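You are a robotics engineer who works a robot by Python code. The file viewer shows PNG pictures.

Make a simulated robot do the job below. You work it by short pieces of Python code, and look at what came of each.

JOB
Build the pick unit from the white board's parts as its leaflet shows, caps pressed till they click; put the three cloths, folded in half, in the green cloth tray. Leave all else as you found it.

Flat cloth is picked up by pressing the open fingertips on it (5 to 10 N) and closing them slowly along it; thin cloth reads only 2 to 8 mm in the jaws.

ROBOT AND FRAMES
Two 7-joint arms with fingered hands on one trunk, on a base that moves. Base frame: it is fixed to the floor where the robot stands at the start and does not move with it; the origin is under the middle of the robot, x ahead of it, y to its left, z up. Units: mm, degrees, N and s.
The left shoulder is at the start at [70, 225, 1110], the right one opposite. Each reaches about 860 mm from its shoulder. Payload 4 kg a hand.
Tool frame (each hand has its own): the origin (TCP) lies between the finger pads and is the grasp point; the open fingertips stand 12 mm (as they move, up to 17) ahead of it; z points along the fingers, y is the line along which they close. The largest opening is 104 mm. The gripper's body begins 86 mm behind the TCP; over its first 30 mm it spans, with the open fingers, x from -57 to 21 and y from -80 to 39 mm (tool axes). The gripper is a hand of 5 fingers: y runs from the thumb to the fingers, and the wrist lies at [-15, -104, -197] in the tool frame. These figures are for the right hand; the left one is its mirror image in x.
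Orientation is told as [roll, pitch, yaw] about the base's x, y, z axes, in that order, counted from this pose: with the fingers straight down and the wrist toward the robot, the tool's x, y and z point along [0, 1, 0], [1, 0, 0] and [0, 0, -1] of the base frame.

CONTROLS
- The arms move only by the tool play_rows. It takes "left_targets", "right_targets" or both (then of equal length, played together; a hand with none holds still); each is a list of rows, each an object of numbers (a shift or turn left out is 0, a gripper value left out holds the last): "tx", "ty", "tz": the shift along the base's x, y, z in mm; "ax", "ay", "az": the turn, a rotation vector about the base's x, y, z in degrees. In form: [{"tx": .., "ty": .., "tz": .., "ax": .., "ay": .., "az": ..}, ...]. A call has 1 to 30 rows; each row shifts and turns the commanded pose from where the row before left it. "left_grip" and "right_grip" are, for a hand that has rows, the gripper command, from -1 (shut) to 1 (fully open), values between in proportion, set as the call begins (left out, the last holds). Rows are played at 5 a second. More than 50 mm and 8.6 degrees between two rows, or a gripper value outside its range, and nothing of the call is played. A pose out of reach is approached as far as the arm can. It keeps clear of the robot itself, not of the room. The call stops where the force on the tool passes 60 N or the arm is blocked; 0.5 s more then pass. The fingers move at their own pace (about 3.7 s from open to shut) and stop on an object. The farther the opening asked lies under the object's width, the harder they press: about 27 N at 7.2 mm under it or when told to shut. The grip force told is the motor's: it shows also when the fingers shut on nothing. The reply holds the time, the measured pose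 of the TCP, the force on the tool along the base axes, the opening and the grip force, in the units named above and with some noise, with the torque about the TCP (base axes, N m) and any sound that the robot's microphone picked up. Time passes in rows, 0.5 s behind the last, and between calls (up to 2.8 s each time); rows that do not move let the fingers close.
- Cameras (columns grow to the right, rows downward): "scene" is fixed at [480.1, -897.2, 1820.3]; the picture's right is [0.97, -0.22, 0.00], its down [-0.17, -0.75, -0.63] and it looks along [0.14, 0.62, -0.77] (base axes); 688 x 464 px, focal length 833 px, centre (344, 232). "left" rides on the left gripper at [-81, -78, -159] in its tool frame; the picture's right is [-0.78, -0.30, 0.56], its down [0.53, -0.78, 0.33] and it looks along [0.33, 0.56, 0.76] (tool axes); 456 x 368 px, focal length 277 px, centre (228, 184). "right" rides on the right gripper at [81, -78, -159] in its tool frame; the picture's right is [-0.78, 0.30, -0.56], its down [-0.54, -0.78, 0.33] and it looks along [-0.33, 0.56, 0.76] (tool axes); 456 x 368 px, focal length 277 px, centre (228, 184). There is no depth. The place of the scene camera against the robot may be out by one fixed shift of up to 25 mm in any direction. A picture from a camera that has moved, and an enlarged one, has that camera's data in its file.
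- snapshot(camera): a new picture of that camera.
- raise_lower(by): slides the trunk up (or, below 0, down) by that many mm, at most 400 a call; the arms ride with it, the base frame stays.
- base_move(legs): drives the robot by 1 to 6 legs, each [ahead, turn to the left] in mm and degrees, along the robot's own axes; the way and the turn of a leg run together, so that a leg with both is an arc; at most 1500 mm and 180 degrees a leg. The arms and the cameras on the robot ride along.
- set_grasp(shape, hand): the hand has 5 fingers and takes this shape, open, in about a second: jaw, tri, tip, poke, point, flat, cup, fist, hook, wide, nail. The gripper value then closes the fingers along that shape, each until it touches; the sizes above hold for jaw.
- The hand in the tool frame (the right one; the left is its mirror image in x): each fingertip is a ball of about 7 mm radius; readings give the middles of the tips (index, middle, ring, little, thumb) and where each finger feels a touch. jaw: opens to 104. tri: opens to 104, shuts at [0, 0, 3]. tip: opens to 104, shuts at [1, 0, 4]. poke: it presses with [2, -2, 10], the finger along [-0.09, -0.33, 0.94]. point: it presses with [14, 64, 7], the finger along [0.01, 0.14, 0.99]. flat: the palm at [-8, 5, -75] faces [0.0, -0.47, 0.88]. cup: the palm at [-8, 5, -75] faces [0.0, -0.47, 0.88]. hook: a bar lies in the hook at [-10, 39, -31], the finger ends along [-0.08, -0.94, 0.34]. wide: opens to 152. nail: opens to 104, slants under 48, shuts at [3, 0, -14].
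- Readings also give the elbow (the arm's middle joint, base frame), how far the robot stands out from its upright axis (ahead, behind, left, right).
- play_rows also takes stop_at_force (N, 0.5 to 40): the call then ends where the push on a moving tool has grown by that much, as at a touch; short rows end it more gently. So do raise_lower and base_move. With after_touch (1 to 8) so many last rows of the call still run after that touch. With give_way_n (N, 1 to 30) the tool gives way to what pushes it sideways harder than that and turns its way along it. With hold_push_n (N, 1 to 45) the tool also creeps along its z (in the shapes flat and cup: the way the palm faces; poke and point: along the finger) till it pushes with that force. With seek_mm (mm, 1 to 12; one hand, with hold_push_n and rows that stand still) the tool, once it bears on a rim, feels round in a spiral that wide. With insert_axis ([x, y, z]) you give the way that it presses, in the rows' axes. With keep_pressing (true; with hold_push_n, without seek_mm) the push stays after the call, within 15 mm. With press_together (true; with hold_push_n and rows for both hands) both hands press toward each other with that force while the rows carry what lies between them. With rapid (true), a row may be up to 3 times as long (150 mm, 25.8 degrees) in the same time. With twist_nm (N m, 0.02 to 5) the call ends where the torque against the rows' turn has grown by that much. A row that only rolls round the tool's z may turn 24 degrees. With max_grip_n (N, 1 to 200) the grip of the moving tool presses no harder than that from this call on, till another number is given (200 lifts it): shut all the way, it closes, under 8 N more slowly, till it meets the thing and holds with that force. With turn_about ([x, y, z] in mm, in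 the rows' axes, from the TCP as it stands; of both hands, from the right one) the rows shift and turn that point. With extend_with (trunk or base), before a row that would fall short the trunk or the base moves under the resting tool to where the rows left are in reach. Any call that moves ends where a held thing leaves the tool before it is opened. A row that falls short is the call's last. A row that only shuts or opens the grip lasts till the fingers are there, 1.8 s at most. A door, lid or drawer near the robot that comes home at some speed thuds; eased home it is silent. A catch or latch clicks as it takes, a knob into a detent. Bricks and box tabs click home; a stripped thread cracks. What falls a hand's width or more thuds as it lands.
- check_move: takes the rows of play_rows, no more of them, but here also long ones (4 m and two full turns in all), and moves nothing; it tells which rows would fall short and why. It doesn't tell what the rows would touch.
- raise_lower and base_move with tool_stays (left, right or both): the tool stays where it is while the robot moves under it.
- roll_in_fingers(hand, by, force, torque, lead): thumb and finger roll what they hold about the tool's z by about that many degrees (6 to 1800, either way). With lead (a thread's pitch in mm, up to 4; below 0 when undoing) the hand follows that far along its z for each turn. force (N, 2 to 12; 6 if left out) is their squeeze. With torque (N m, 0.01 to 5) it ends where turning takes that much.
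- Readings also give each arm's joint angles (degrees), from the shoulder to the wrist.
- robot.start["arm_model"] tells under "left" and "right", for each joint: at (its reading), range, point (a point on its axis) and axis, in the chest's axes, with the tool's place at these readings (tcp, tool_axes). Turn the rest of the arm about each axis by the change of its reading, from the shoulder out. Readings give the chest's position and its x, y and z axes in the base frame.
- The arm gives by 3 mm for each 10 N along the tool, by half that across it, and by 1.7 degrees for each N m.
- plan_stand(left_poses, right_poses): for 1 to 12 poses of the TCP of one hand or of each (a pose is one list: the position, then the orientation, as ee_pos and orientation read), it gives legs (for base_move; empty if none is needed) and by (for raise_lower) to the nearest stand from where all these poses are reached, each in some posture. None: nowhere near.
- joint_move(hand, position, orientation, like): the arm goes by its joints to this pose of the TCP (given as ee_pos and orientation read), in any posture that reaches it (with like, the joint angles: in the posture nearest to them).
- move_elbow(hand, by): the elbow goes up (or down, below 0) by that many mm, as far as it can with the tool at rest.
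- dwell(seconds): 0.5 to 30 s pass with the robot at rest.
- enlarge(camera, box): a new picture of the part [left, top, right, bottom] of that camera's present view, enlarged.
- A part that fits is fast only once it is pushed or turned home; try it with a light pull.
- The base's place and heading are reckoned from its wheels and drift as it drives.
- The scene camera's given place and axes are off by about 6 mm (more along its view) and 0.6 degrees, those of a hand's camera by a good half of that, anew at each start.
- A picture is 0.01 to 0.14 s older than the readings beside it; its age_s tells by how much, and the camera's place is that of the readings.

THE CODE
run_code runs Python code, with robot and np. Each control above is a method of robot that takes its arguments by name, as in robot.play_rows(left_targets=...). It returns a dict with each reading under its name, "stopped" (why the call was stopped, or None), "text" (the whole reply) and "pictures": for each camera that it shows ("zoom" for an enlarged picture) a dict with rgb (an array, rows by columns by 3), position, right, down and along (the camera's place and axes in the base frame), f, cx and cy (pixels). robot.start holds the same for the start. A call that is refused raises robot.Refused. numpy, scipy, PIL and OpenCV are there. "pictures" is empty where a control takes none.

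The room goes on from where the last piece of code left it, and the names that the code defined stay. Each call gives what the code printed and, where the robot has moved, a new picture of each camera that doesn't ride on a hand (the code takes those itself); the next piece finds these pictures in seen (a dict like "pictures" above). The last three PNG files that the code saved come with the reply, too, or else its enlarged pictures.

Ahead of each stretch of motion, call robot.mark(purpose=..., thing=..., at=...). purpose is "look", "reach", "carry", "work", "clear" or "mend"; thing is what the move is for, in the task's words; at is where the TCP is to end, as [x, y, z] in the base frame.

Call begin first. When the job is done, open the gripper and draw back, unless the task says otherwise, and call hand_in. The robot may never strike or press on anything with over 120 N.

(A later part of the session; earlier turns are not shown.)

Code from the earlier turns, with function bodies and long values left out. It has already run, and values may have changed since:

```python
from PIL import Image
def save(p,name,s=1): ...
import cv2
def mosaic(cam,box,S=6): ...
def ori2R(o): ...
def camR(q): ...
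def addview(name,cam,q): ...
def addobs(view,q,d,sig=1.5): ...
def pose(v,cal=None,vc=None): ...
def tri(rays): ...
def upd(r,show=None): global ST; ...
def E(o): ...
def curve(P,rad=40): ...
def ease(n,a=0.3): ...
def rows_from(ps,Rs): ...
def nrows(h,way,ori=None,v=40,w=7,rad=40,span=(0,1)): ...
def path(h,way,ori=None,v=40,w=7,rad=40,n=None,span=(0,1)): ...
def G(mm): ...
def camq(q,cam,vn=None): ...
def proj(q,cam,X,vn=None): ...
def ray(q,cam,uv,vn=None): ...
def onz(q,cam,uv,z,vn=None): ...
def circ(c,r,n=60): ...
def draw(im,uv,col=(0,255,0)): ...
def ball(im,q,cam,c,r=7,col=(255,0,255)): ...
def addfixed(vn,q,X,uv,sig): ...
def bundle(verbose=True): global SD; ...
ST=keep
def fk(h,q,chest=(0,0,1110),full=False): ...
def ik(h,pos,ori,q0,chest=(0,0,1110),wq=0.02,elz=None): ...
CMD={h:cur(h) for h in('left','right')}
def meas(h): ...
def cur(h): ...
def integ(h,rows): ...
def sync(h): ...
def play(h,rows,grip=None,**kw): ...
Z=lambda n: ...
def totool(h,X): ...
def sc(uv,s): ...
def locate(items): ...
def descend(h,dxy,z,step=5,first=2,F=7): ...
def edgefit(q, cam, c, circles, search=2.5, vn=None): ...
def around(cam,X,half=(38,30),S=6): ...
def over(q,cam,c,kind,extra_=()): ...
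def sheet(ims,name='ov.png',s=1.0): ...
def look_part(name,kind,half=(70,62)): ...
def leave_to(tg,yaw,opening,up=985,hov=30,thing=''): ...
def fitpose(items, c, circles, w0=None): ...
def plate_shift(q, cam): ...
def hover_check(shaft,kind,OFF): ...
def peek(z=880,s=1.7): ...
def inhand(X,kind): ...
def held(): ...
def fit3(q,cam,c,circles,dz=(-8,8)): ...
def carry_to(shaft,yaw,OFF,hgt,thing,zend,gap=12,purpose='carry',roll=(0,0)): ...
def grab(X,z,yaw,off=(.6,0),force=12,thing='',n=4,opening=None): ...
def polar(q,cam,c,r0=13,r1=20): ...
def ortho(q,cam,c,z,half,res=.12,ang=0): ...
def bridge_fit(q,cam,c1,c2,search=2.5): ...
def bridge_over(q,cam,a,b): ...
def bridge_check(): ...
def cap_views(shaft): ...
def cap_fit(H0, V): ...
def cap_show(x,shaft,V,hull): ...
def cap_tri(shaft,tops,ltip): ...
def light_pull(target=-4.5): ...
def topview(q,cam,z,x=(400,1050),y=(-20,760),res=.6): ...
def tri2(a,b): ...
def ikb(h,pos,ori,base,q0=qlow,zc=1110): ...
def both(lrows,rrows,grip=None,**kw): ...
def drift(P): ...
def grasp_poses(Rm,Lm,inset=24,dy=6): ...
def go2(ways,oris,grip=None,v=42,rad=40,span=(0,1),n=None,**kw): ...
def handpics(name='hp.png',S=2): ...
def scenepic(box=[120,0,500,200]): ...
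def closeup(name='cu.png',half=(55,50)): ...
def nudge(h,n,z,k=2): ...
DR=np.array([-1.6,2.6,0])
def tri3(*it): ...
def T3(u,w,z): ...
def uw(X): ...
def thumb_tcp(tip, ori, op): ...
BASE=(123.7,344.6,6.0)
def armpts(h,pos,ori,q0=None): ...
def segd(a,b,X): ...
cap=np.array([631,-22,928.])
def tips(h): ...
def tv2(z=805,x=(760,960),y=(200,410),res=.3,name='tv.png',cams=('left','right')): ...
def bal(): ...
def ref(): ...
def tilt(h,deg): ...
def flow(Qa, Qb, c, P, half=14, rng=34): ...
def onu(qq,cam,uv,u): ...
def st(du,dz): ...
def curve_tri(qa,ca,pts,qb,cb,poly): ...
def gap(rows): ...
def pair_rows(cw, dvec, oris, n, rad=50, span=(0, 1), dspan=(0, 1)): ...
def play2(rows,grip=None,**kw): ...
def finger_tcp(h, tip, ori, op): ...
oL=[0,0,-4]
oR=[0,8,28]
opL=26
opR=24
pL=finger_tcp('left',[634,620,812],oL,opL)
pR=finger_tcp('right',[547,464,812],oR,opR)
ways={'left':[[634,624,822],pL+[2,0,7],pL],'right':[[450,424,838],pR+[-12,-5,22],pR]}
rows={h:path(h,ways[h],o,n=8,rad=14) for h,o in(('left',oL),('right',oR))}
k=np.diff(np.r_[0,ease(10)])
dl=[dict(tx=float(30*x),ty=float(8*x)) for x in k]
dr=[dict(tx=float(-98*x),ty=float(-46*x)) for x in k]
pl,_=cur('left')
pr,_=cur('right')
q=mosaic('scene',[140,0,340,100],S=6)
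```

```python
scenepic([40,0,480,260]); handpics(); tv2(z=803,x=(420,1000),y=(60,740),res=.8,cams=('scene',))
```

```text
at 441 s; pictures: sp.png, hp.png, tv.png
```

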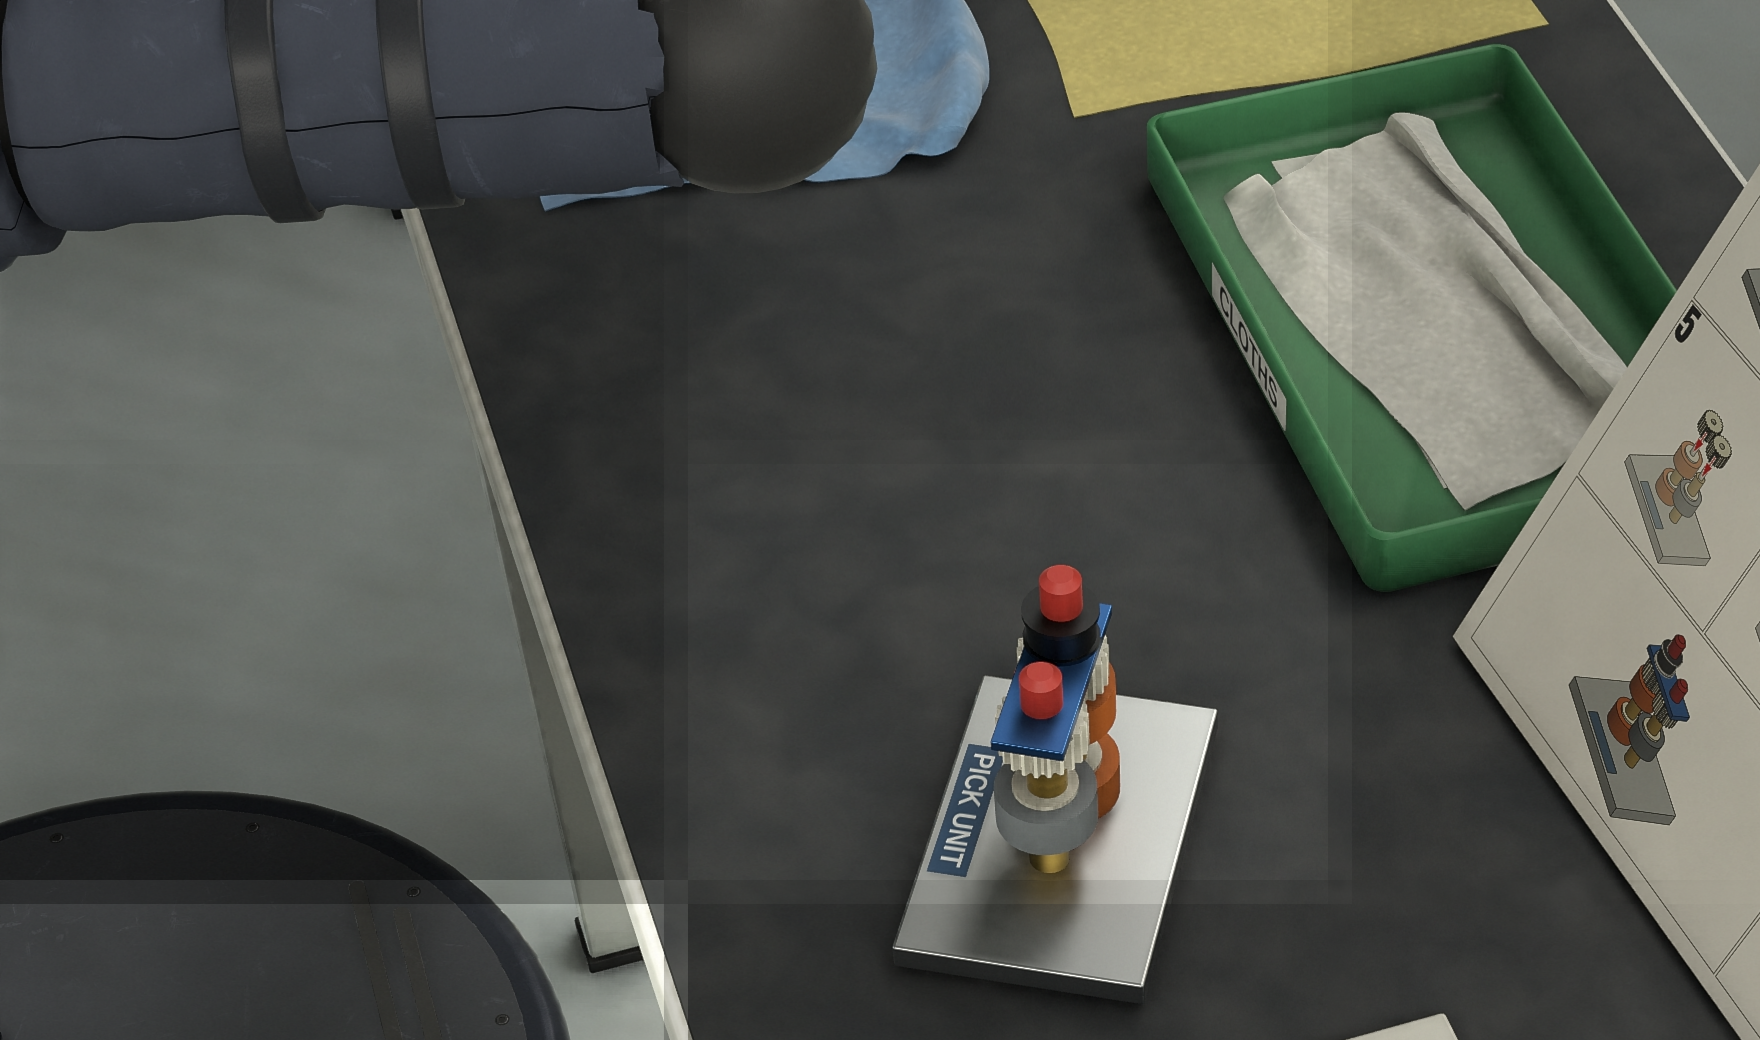

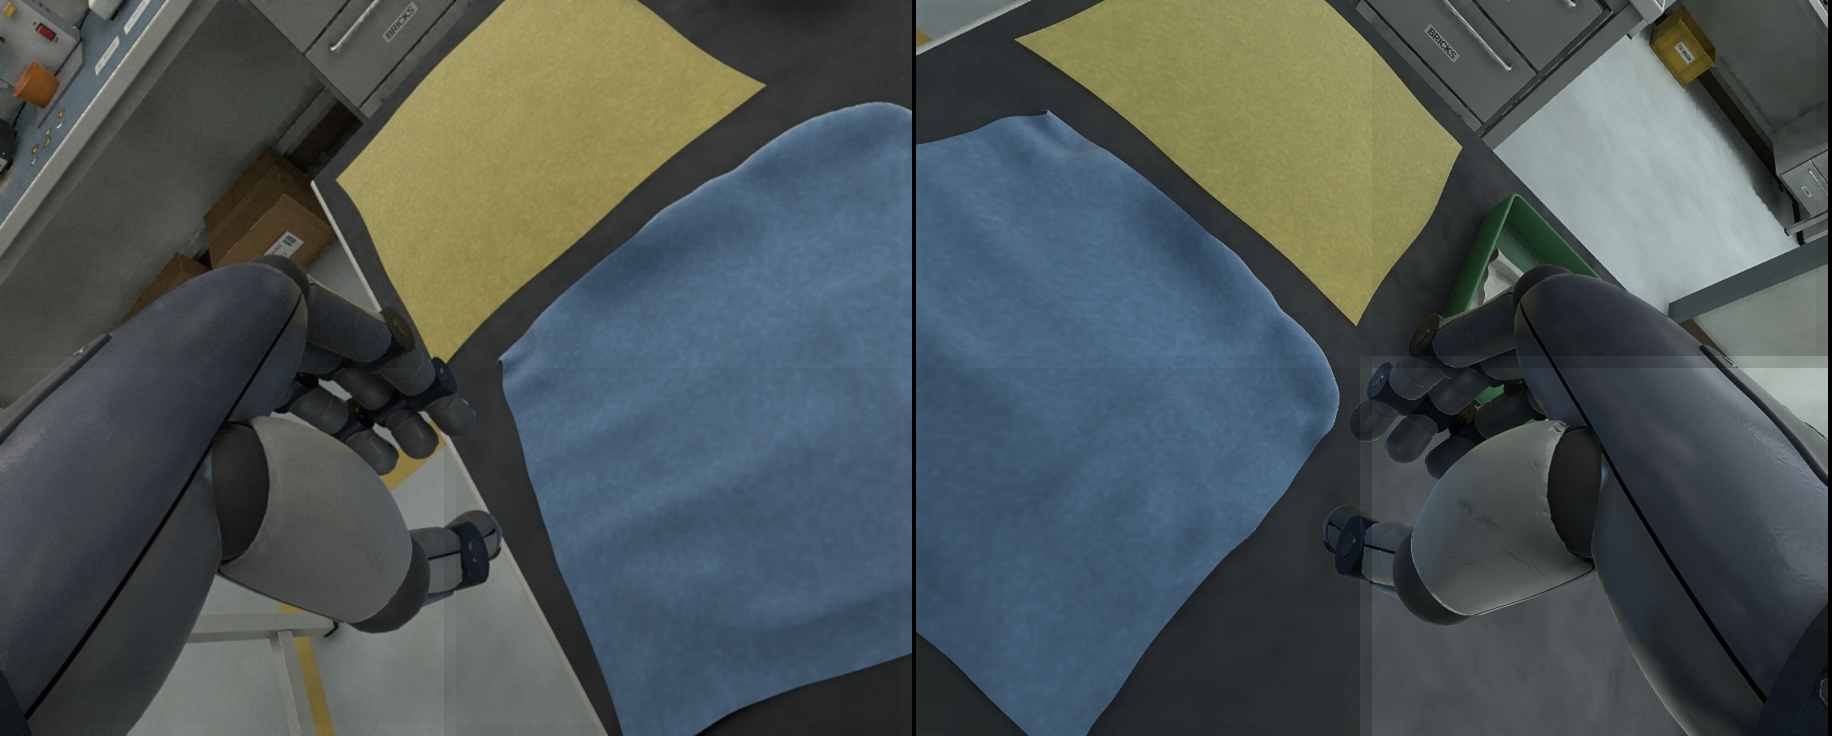

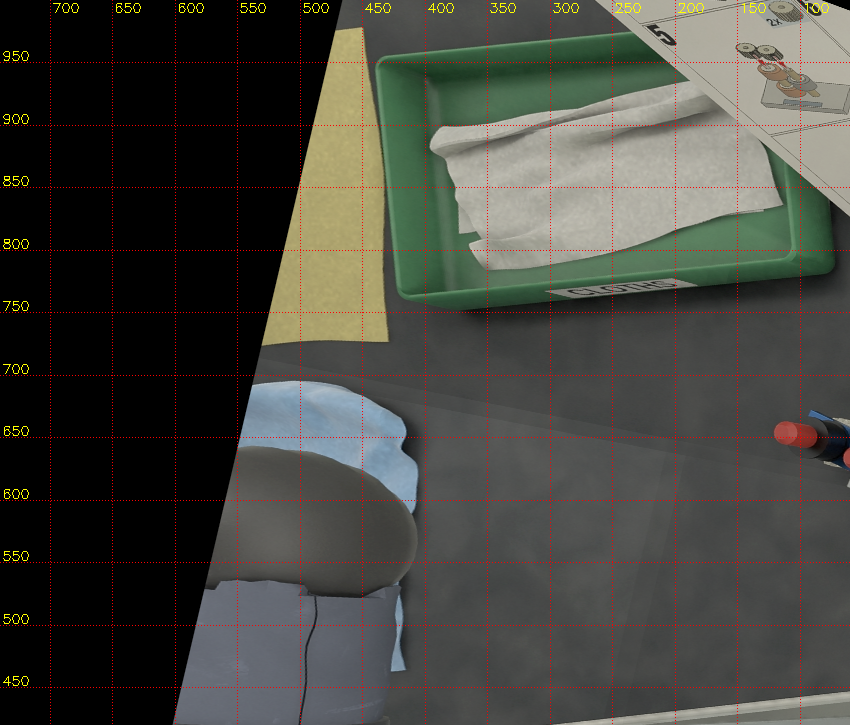

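```python
q=mosaic('scene',[320,10,480,150],S=6)
im=q['rgb'].astype(float);im=np.clip((im-60)*255/170,0,255).astype(np.uint8)
Image.fromarray(im).resize((im.shape[1]*3//2,im.shape[0]*3//2),Image.LANCZOS).save('w.png')
tv2(z=803,x=(430,740),y=(380,700),res=.35)
print(ST['left_ee_pos'],ST['right_ee_pos'],ST['left_joint angles'],ST['right_joint angles'],BASE)
```

```text
[569.9, 630.4, 924.7] [575.4, 419.4, 926.2] [77.5, 68.2, -73.3, 130.0, 60.0, -74.8, 54.8] [90.1, 18.0, -87.6, 118.1, 54.2, -94.6, 92.9] (123.7, 344.6, 6.0)
at 441 s; pictures: w.png, tv.png
```

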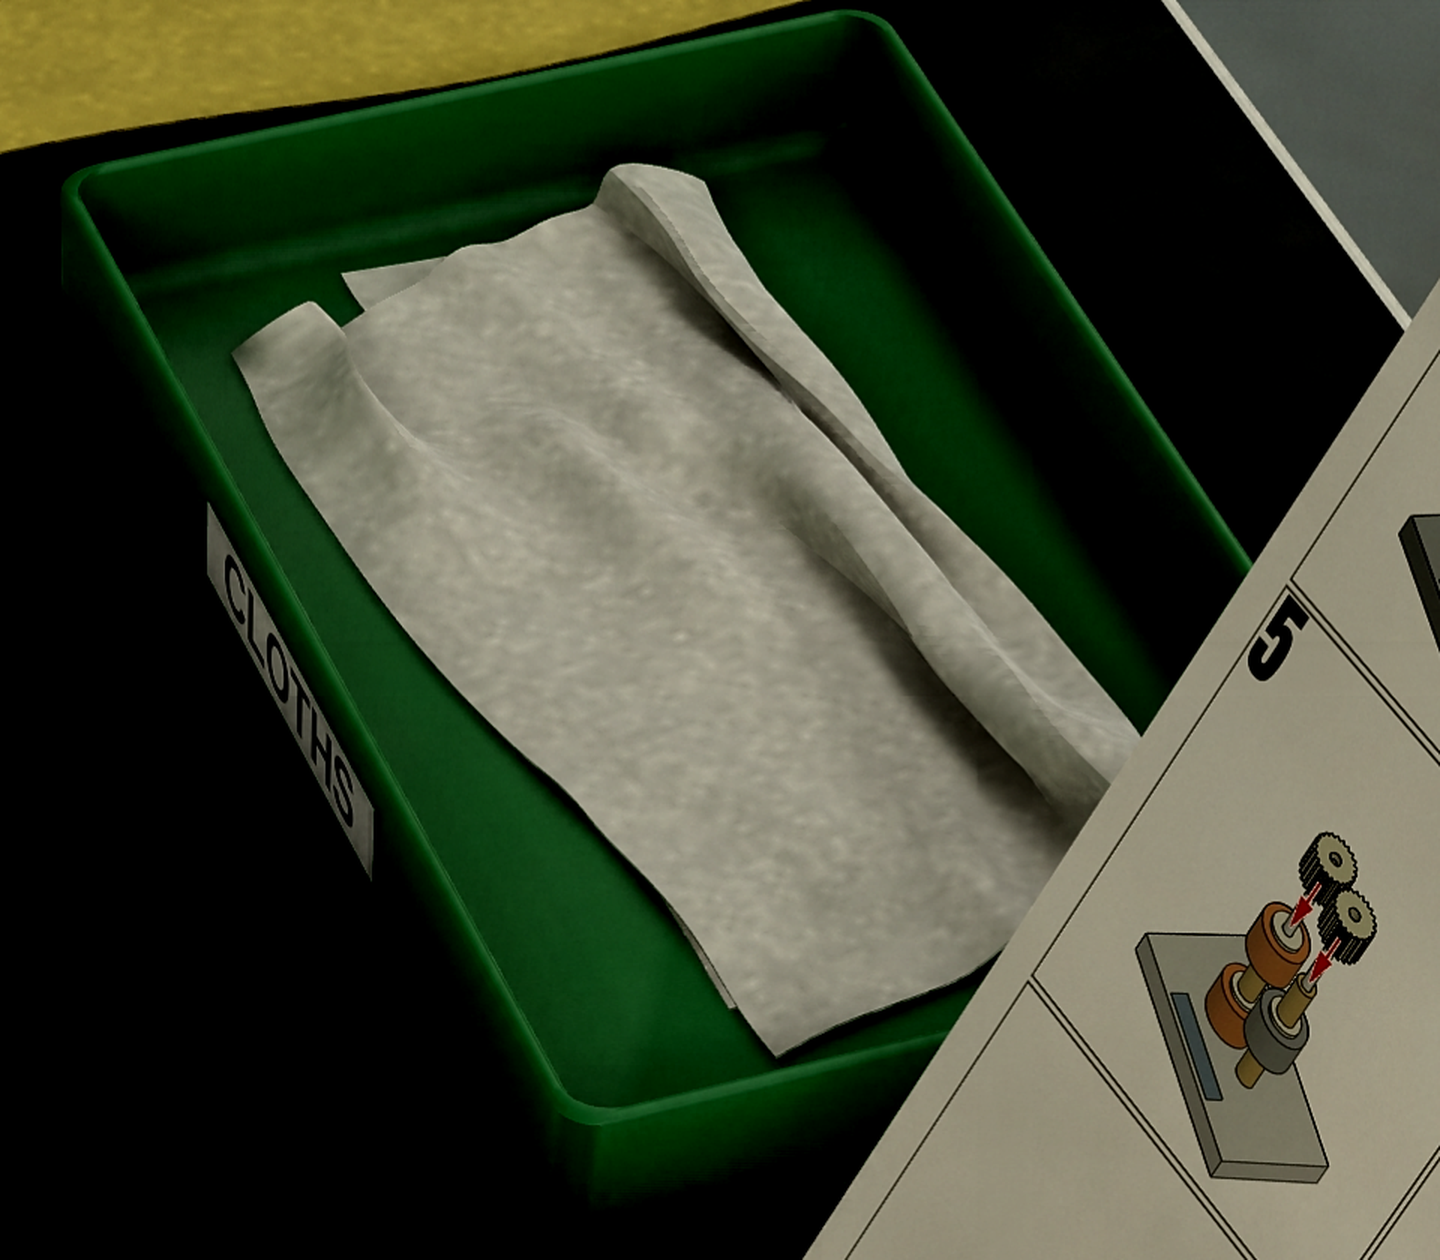

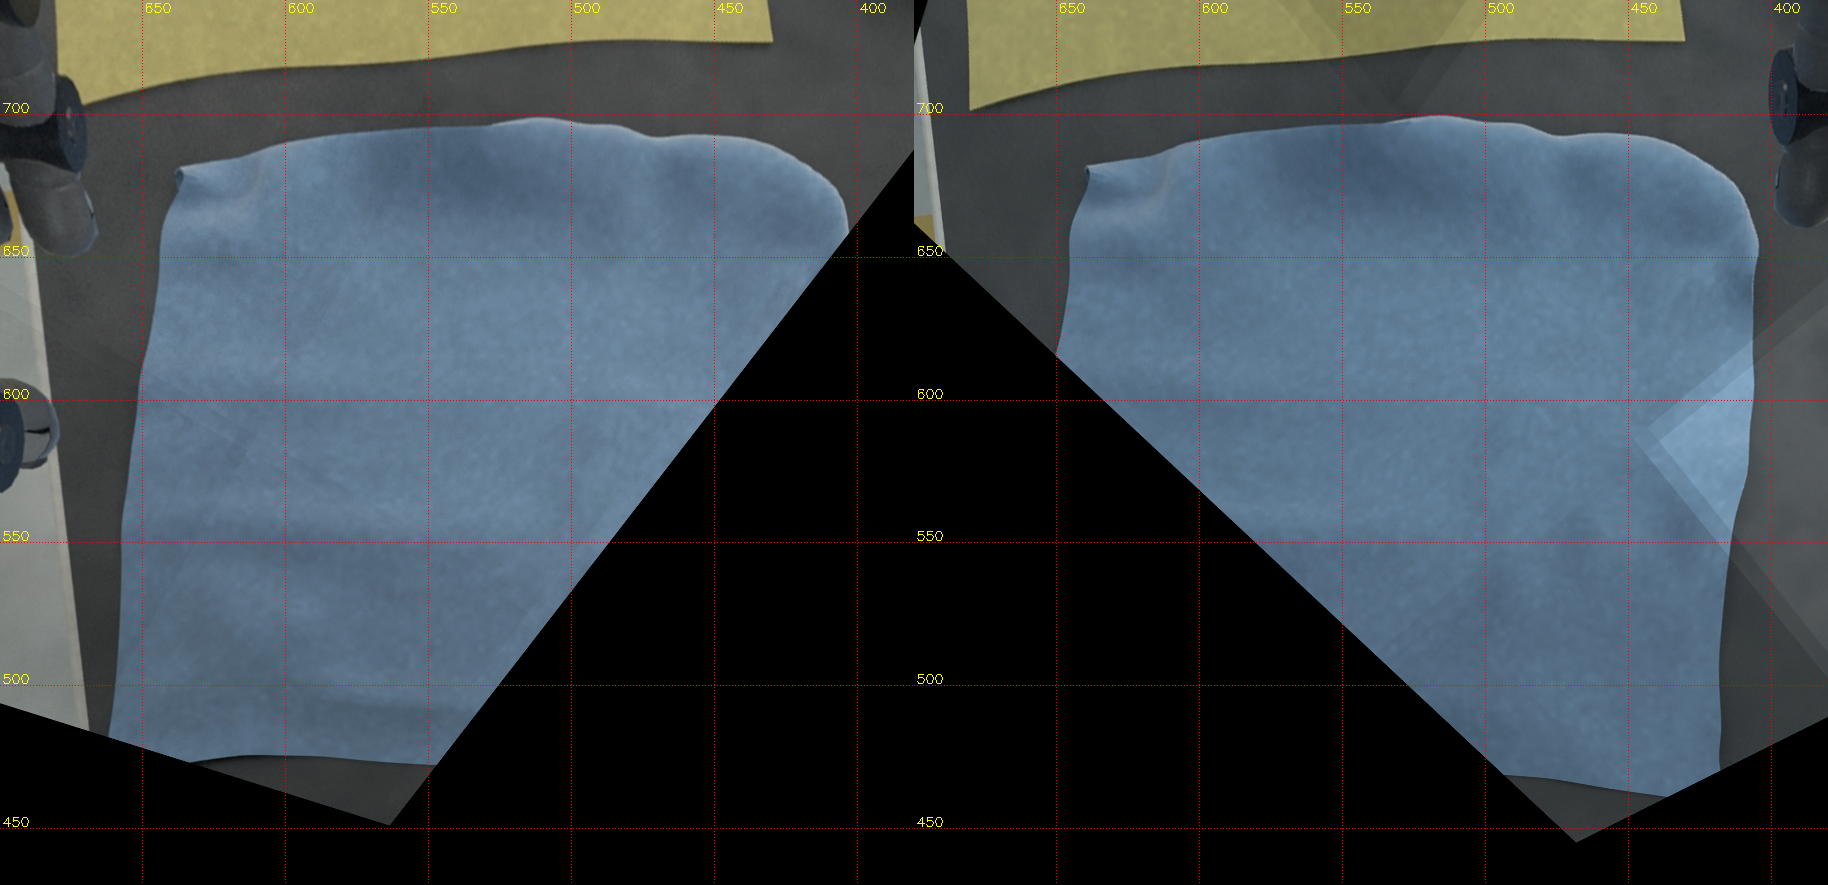

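```python
tgt=T3(-5,78,885)
robot.mark(purpose="mend",thing="rolled-back fold of the white cloth",at=[float(v) for v in tgt.round()])
rows=path('right',[[760,350,925],tgt],[0,-7,6],v=42,rad=60)
print(len(rows),robot.check_move(right_targets=rows)['text'])
for p in [T3(-5,78,815),T3(35,78,815),T3(0,-70,815),T3(40,-70,815)]:
    q,e,P=armpts('right',p,[0,-5,6]);print(np.round(q),np.round(e,1),round(segd(P[3],P[5],cap)),P[3].round(),P[5].round())
r=play('right',rows,G(20))
qa=mosaic('right',[0,0,456,368],S=3);save(qa,'a.png')
qs=mosaic('scene',[320,10,480,150],S=6)
```

```text
11 every row is in reach
right fingertips at the last pose, as now bent (base frame): [[861.0, 319.0, 883.0], [863.0, 302.0, 883.0], [865.0, 285.0, 886.0], [867.0, 271.0, 899.0], [823.0, 309.0, 879.0]]
[ 81.  24. -94.  72.  47. -56.  64.] 0.0 174 [ 533.   45. 1059.] [ 724.  283. 1002.]
[ 80.  18. -92.  58.  51. -51.  55.] 0.0 186 [ 539.   80. 1055.] [ 764.  288. 1002.]
[ 80.  40. -92.  73.  55. -46.  48.] 0.0 126 [ 497.  -40. 1062.] [ 745.  137. 1002.]
[ 79.  33. -89.  58.  60. -45.  38.] 0.0 130 [ 515.   -3. 1053.] [ 785.  141. 1002.]
right pos [842.8, 311.5, 884.1] ori [0.1, -6.8, 6.1] F [0.8, 2.9, 1.0] M [-0.41, 0.21, -0.18] open 21.7 gf 0.1
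  > right joints allow a turn about the tool's z of: [80.0, -90.0]
at 444 s; pictures: scene, a.png
```

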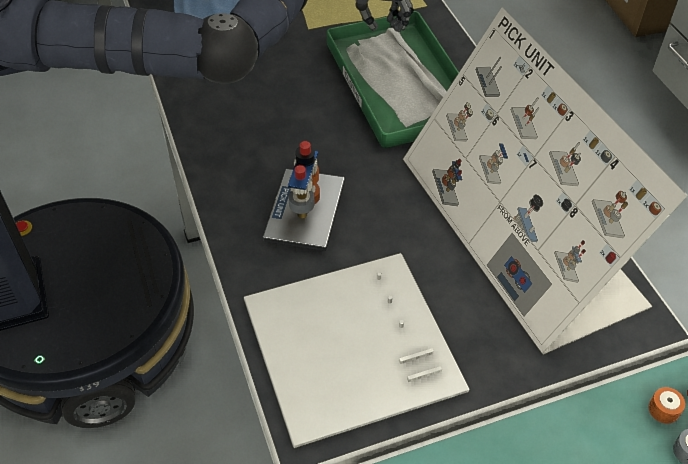

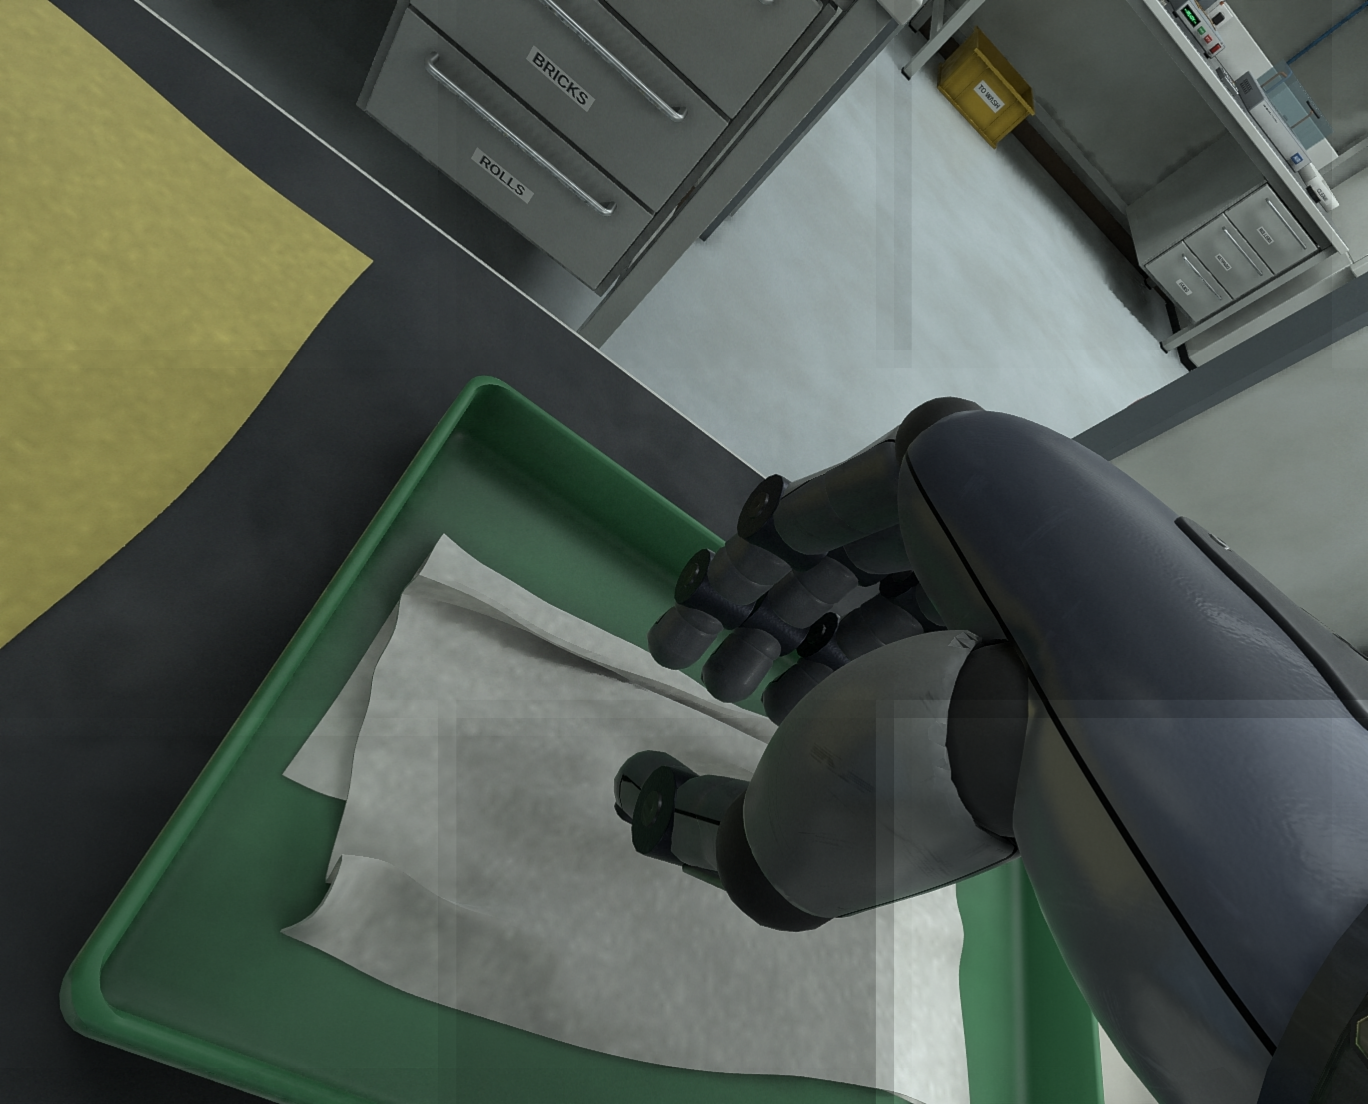

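```python
qa=mosaic('right',[80,160,270,340],S=6);qs=mosaic('scene',[330,15,460,135],S=6)
def en(im,lo=30,hi=200): return np.clip((im.astype(float)-lo)*255/(hi-lo),0,255).astype(np.uint8)
sheet([en(qa['rgb'],20,170),en(qs['rgb'],40,220)],'a.png')
print(qa['rgb'].shape,qs['rgb'].shape)
```

```text
(1080, 1140, 3) (720, 780, 3)
at 444 s; pictures: a.png
```

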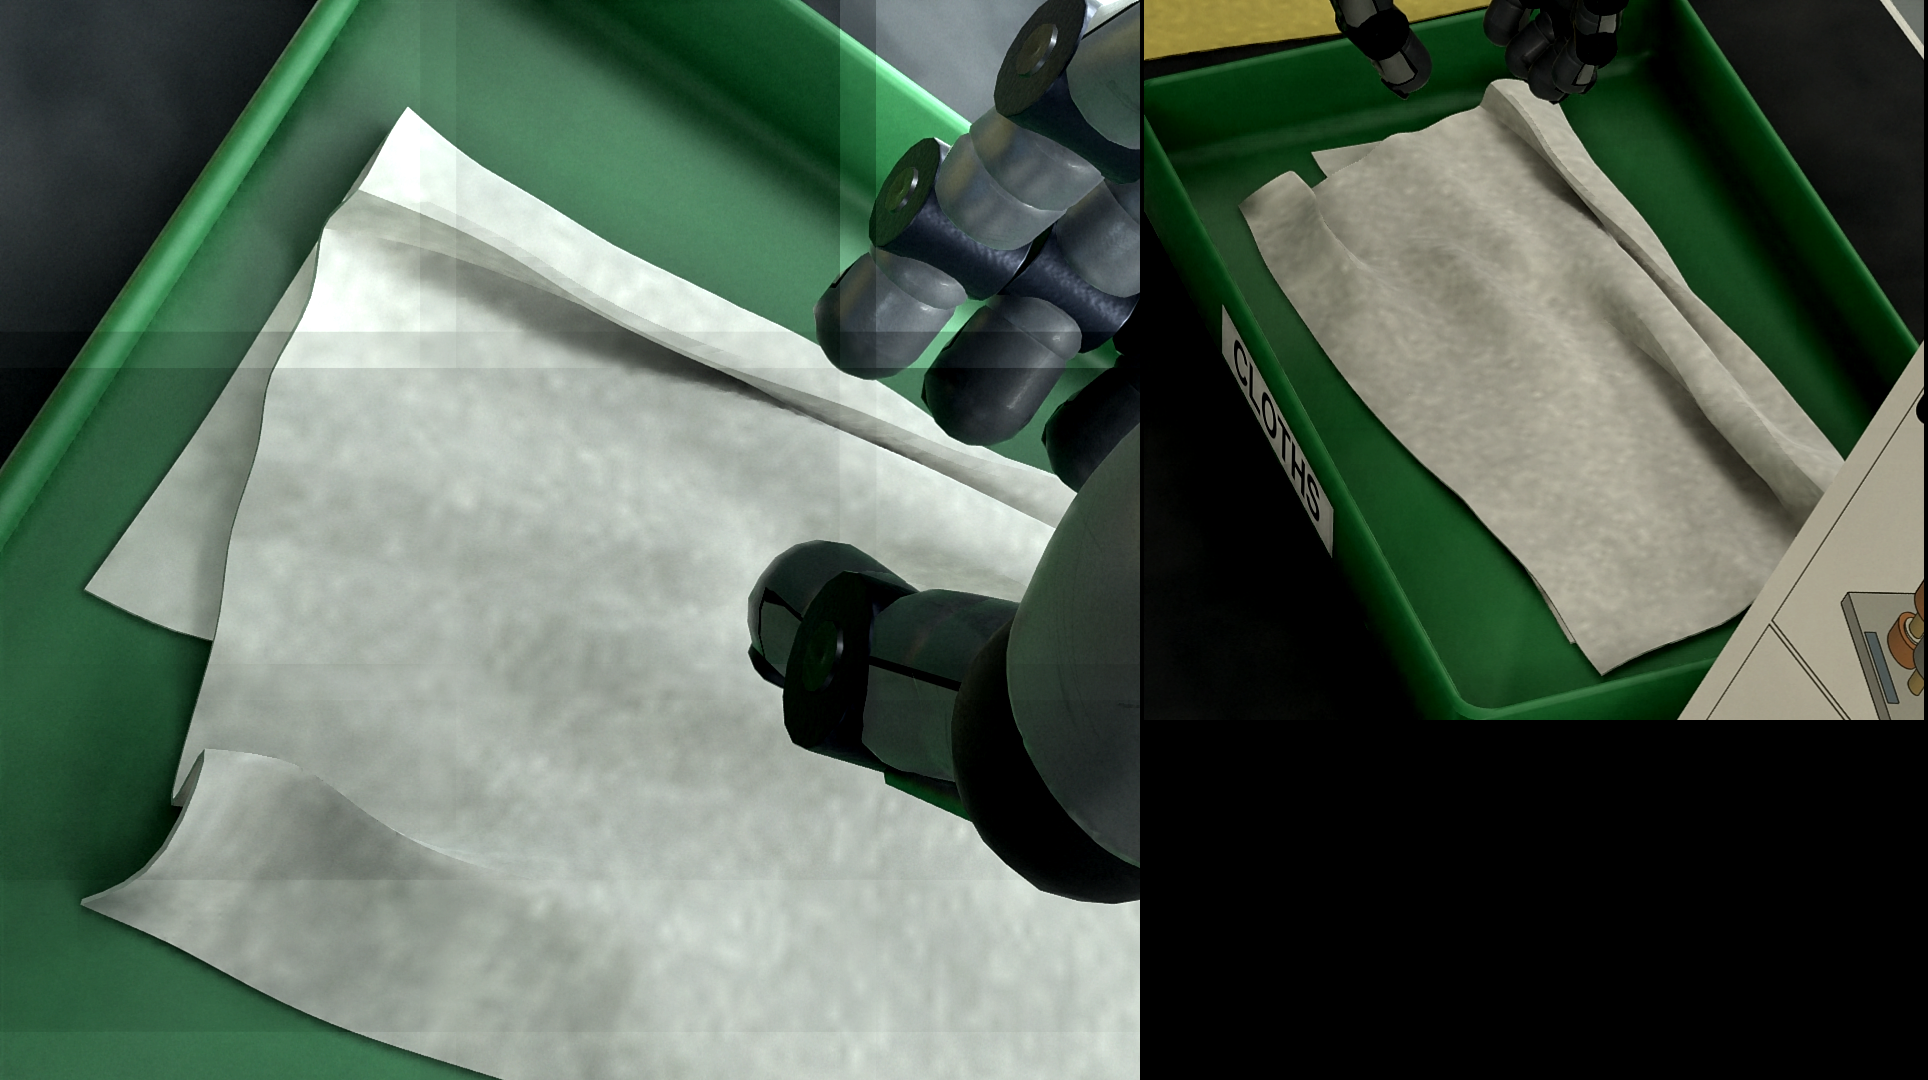

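```python
o=1144
for nm,a,s in [('far tip',(408,108),(1555,93)),('ridge top',(360,188),(1500,80)),('ridge foot',(326,229),(1482,105)),('bot corner',(86,590),(1312,153)),('top corner',(82,903),(1241,207)),('pleat top',(205,750),(1293,171))]:
    X,e=tri3((qa,'right',a),(qs,'scene',(s[0]-o,s[1])));print(nm,X,e,uw(X))
def onz(q,cam,uv,z):
    p,d=ray(q,cam,uv);p=p+(DR if cam=='scene' else 0);return p+d*(z-p[2])/d[2]
for nm,s,z in [('far ridge mid',(1640,262),825),('far outline',(1690,287),808),('far outline R',(1843,460),808),('near ridge start',(1600,300),812),('near ridge mid',(1700,395),820),('near ridge R',(1805,520),815),('near ridge top R',(1760,420),828),('right corner',(1603,674),806)]:
    X=onz(qs,'scene',(s[0]-o,s[1]),z);print(nm,X.round(),uw(X))
print(DR)
```

```text
far tip [894. 375. 812.] [0.2, 0.2] [ 52.7 136. ]
ridge top [873. 374. 821.] [1.6, 1.6] [ 31.8 137.3]
ridge foot [868. 374. 813.] [0.6, 0.6] [ 26.8 137.9]
bot corner [810. 370. 807.] [0.5, 0.5] [-31.3 140.3]
top corner [781. 349. 806.] [0.9, 0.9] [-62.4 122.6]
pleat top [799. 348. 818.] [0.5, 0.5] [-44.6 119.6]
far ridge mid [891. 271. 825.] [38.3 32.8]
far outline [910. 276. 808.] [57.7 35.4]
far outline R [931. 186. 808.] [ 69.2 -56.1]
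near ridge start [879. 271. 812.] [26.4 34.5]
near ridge mid [893. 211. 820.] [ 33.6 -26.5]
near ridge R [909. 155. 815.] [ 43.3 -84.4]
near ridge top R [904. 187. 828.] [ 41.7 -51.7]
right corner [835. 114. 806.] [ -35.  -117.3]
[-1.6  2.6  0. ]
at 444 s; pictures: none, as the robot has not moved
```

```python
qs=mosaic('scene',[375,20,460,110],S=6)
def en2(im): 
    g=im.astype(np.float32).mean(2);g=cv2.GaussianBlur(g,(0,0),1.0);lo,hi=np.percentile(g,[25,99.5]);return np.dstack([np.clip((g-lo)*255/(hi-lo),0,255).astype(np.uint8)]*3)
A=cv2.resize(en2(qs['rgb']),None,fx=2,fy=2,interpolation=cv2.INTER_CUBIC)
B=en2(qa['rgb'])[60:620,280:1140]
sheet([A,B],'a.png');print(A.shape)
```

```text
(1080, 1020, 3)
at 444 s; pictures: a.png
```

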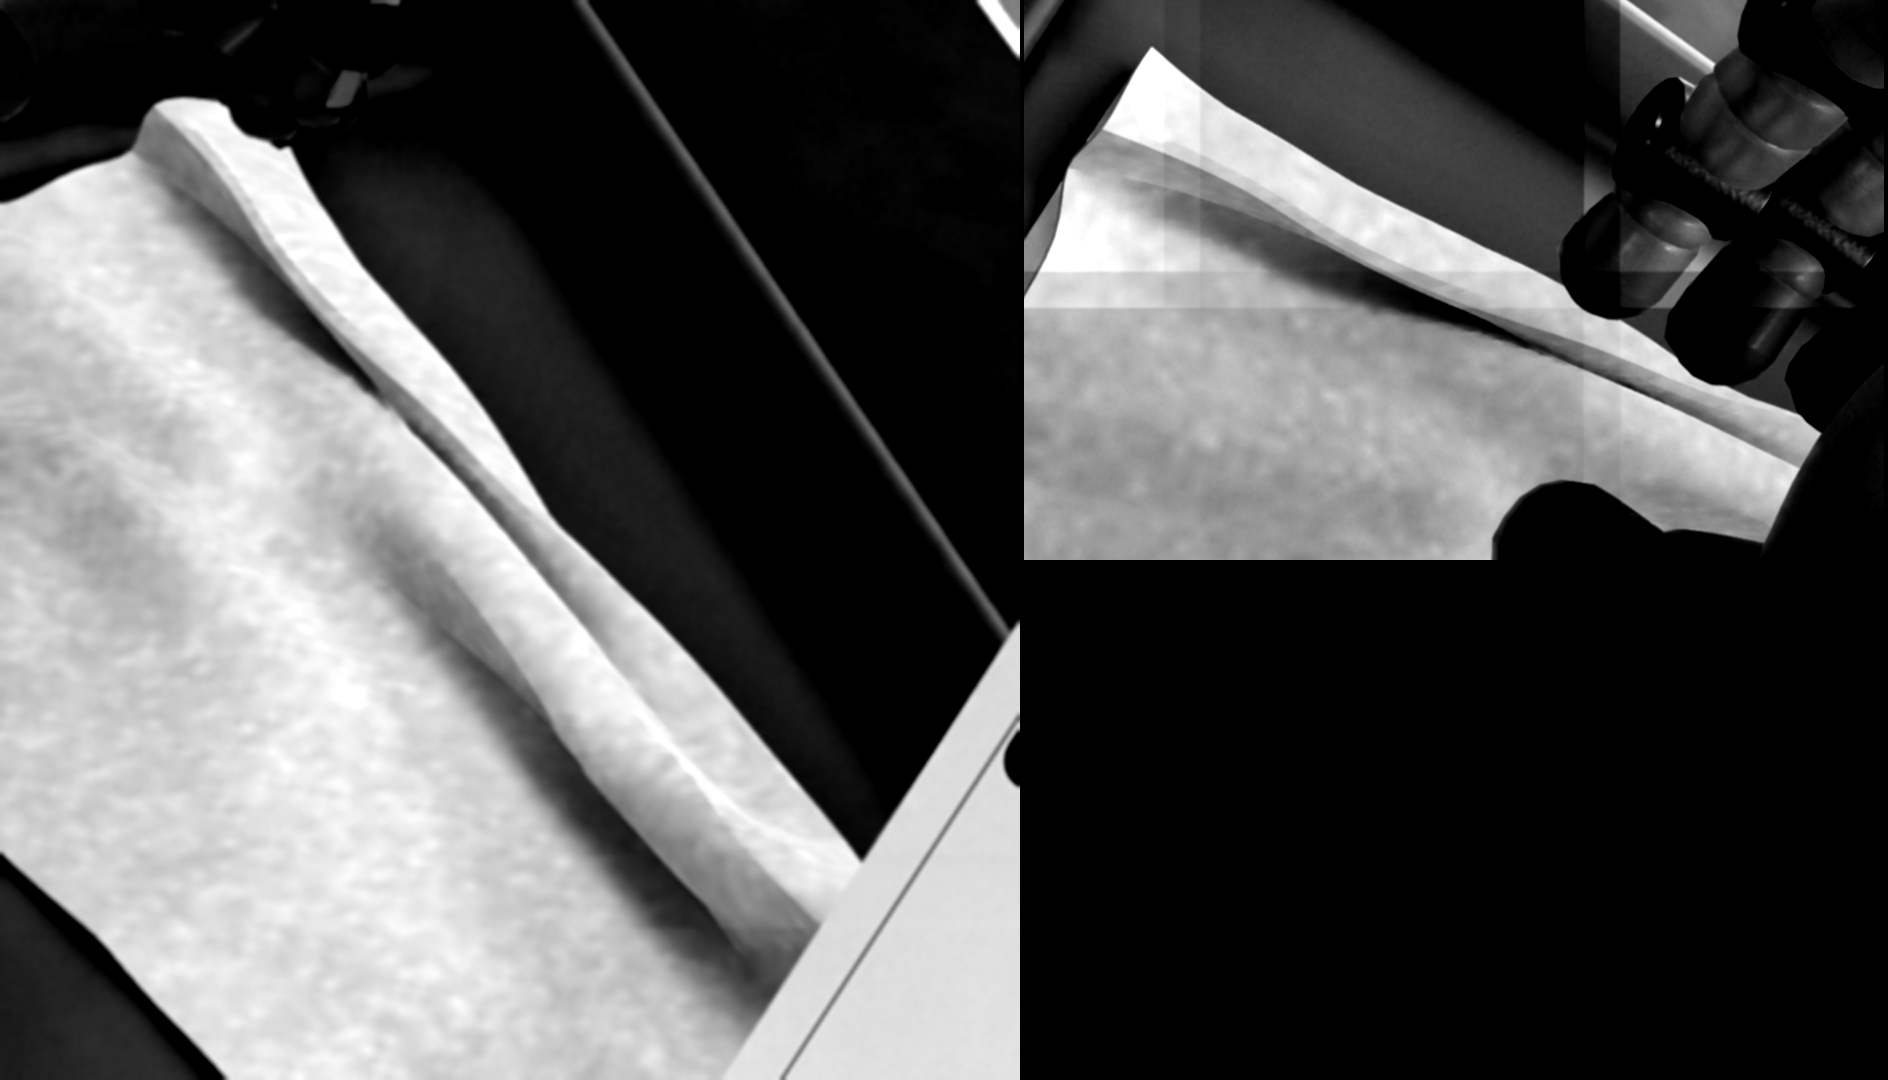

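```python
for s in [(160,103),(195,143),(228,190),(258,235),(285,265),(330,325),(380,375)]:
    print([uw(onz(qs,'scene',(s[0]/2,s[1]/2),z)) for z in (820,826)])
print([uw(onz(qs,'scene',(s[0]/2,s[1]/2),811)) for s in [(290,148),(325,212),(360,268),(420,338),(480,402)]])
ori=[0,-25,6];op=22
p1=thumb_tcp(T3(2,104,828),ori,op);p2=thumb_tcp(T3(6,104,814.8),ori,op);p3=thumb_tcp(T3(24,104,814.6),ori,op)
robot.mark(purpose="mend",thing="rolled-back fold of the white cloth",at=[float(v) for v in p3.round()])
rows=path('right',[p1,p2,p3],ori,v=16,rad=7,span=(0,.6))
print(len(rows),robot.check_move(right_targets=rows)['text'])
r=play('right',rows+Z(1),G(op),stop_at_force=8)
t=tips('right');print([(uw(x),x[2]) for x in t])
qb=mosaic('right',[130,130,330,300],S=6);qs=mosaic('scene',[330,5,460,135],S=6)
sheet([en(qb['rgb'],10,170),en(qs['rgb'],30,220)],'a.png')
```

```text
[array([ 32. , 139.5]), array([ 28.8, 132. ])]
[array([ 33.5, 127.8]), array([ 30.2, 120.4])]
[array([ 33.9, 114.6]), array([ 30.7, 107.3])]
[array([ 34.1, 102.2]), array([30.8, 94.9])]
[array([35.3, 93.6]), array([32. , 86.4])]
[array([36.2, 77. ]), array([33. , 69.9])]
[array([38.9, 62.7]), array([35.6, 55.7])]
[array([ 52.5, 132.4]), array([ 51.5, 114.9]), array([51.2, 99.5]), array([53.4, 79.7]), array([56.2, 61.6])]
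8 every row is in reach
right fingertips at the last pose, as now bent (base frame): [[900.0, 350.0, 829.0], [902.0, 333.0, 829.0], [903.0, 316.0, 833.0], [901.0, 301.0, 844.0], [869.0, 340.0, 815.0]]
right pos [883.7, 342.0, 824.6] ori [-0.2, -24.9, 6.3] F [-1.6, 0.6, 2.1] M [-0.05, 0.25, -0.14] open 23.6 gf 0.0
  > right joints allow a turn about the tool's z of: [80.0, -40.0]
[(array([ 56.1, 111. ]), np.float64(828.3)), (array([56.7, 93.7]), np.float64(828.9)), (array([55.9, 76.7]), np.float64(832.4)), (array([52.9, 61.1]), np.float64(844.3)), (array([ 23.3, 103.8]), np.float64(813.5))]
at 448 s; pictures: scene, a.png
```

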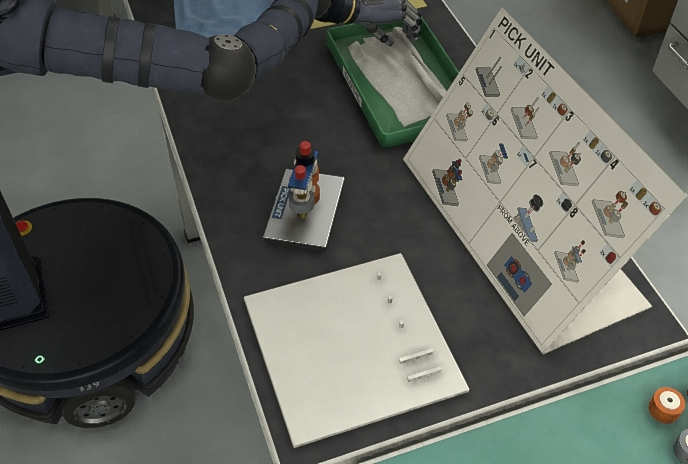

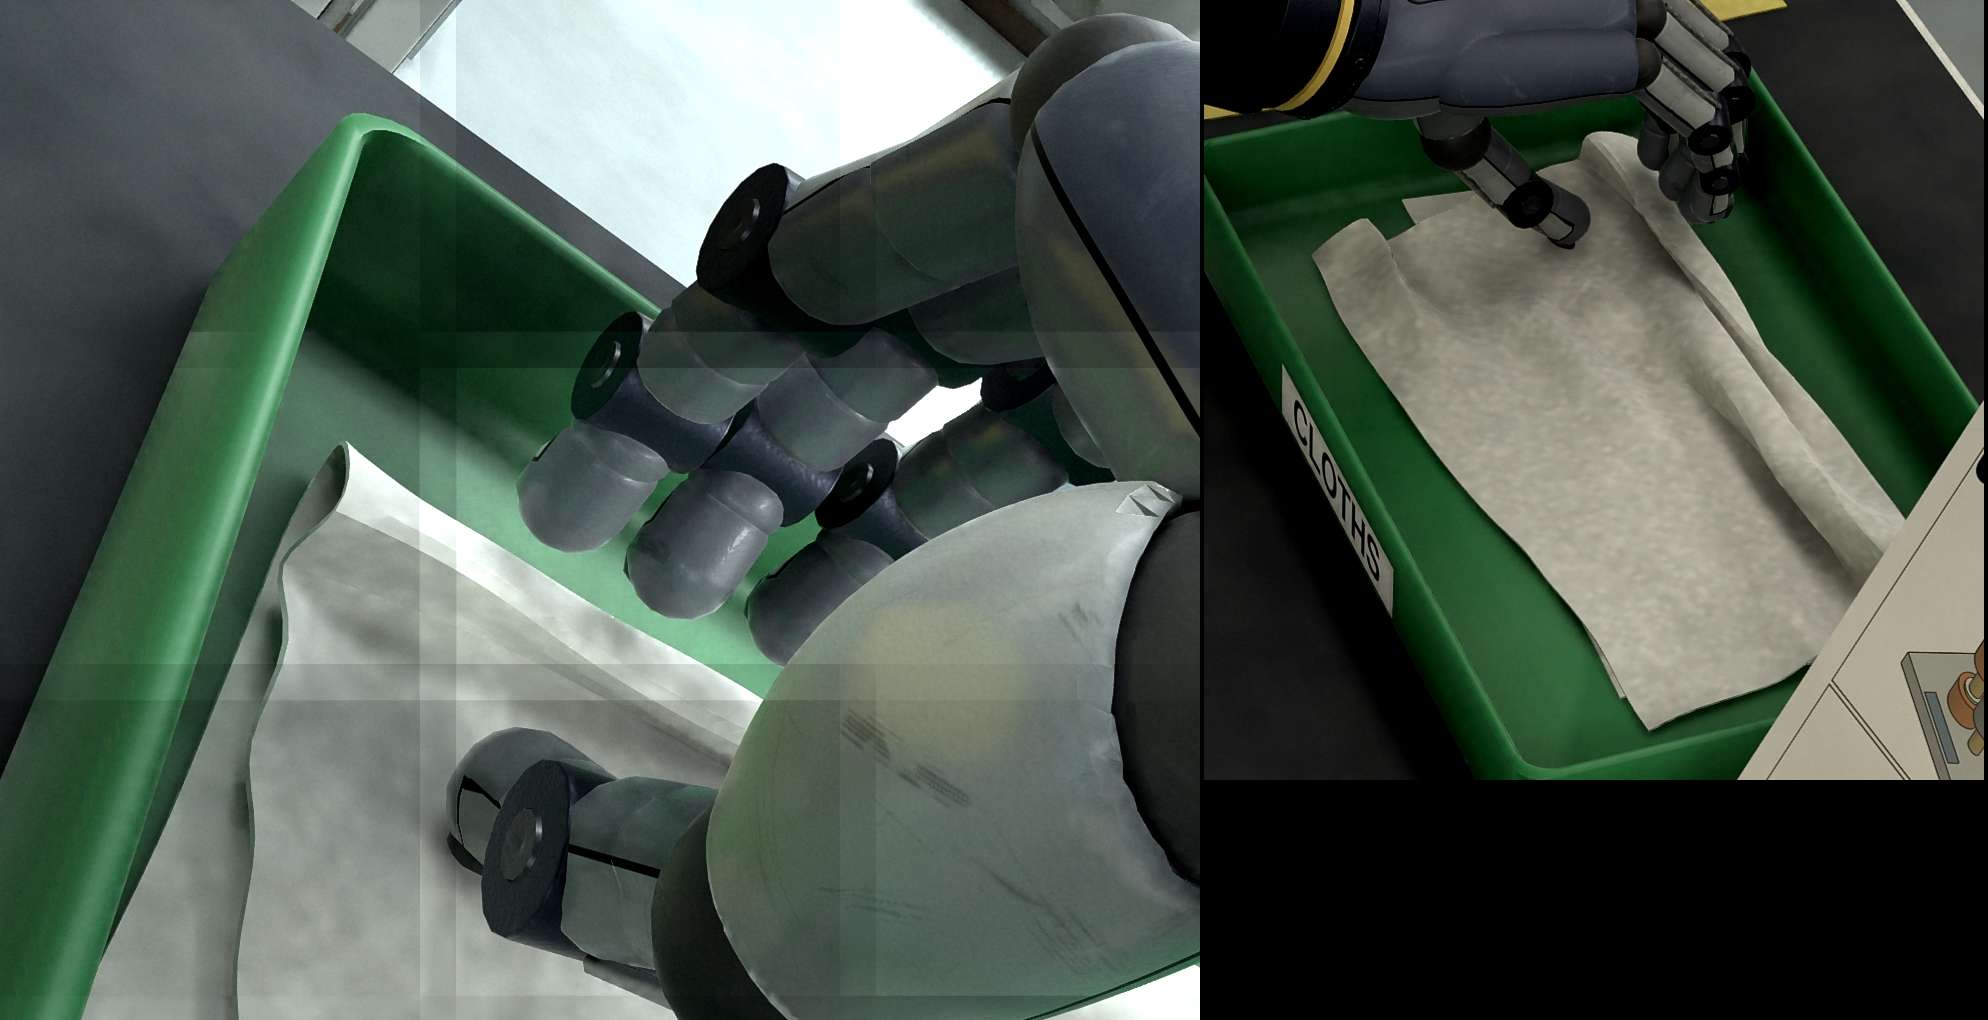

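```python
qb=mosaic('right',[130,180,280,368],S=6);qs2=mosaic('scene',[340,15,430,85],S=6)
sheet([en(qb['rgb'],10,170),cv2.resize(en(qs2['rgb'],30,220),None,fx=2,fy=2,interpolation=cv2.INTER_CUBIC)],'a.png')
print(ST['right_ft_force'],[k for k in ST if 'touch' in k])
```

```text
[-1.6, 0.6, 2.1] []
at 448 s; pictures: a.png
```

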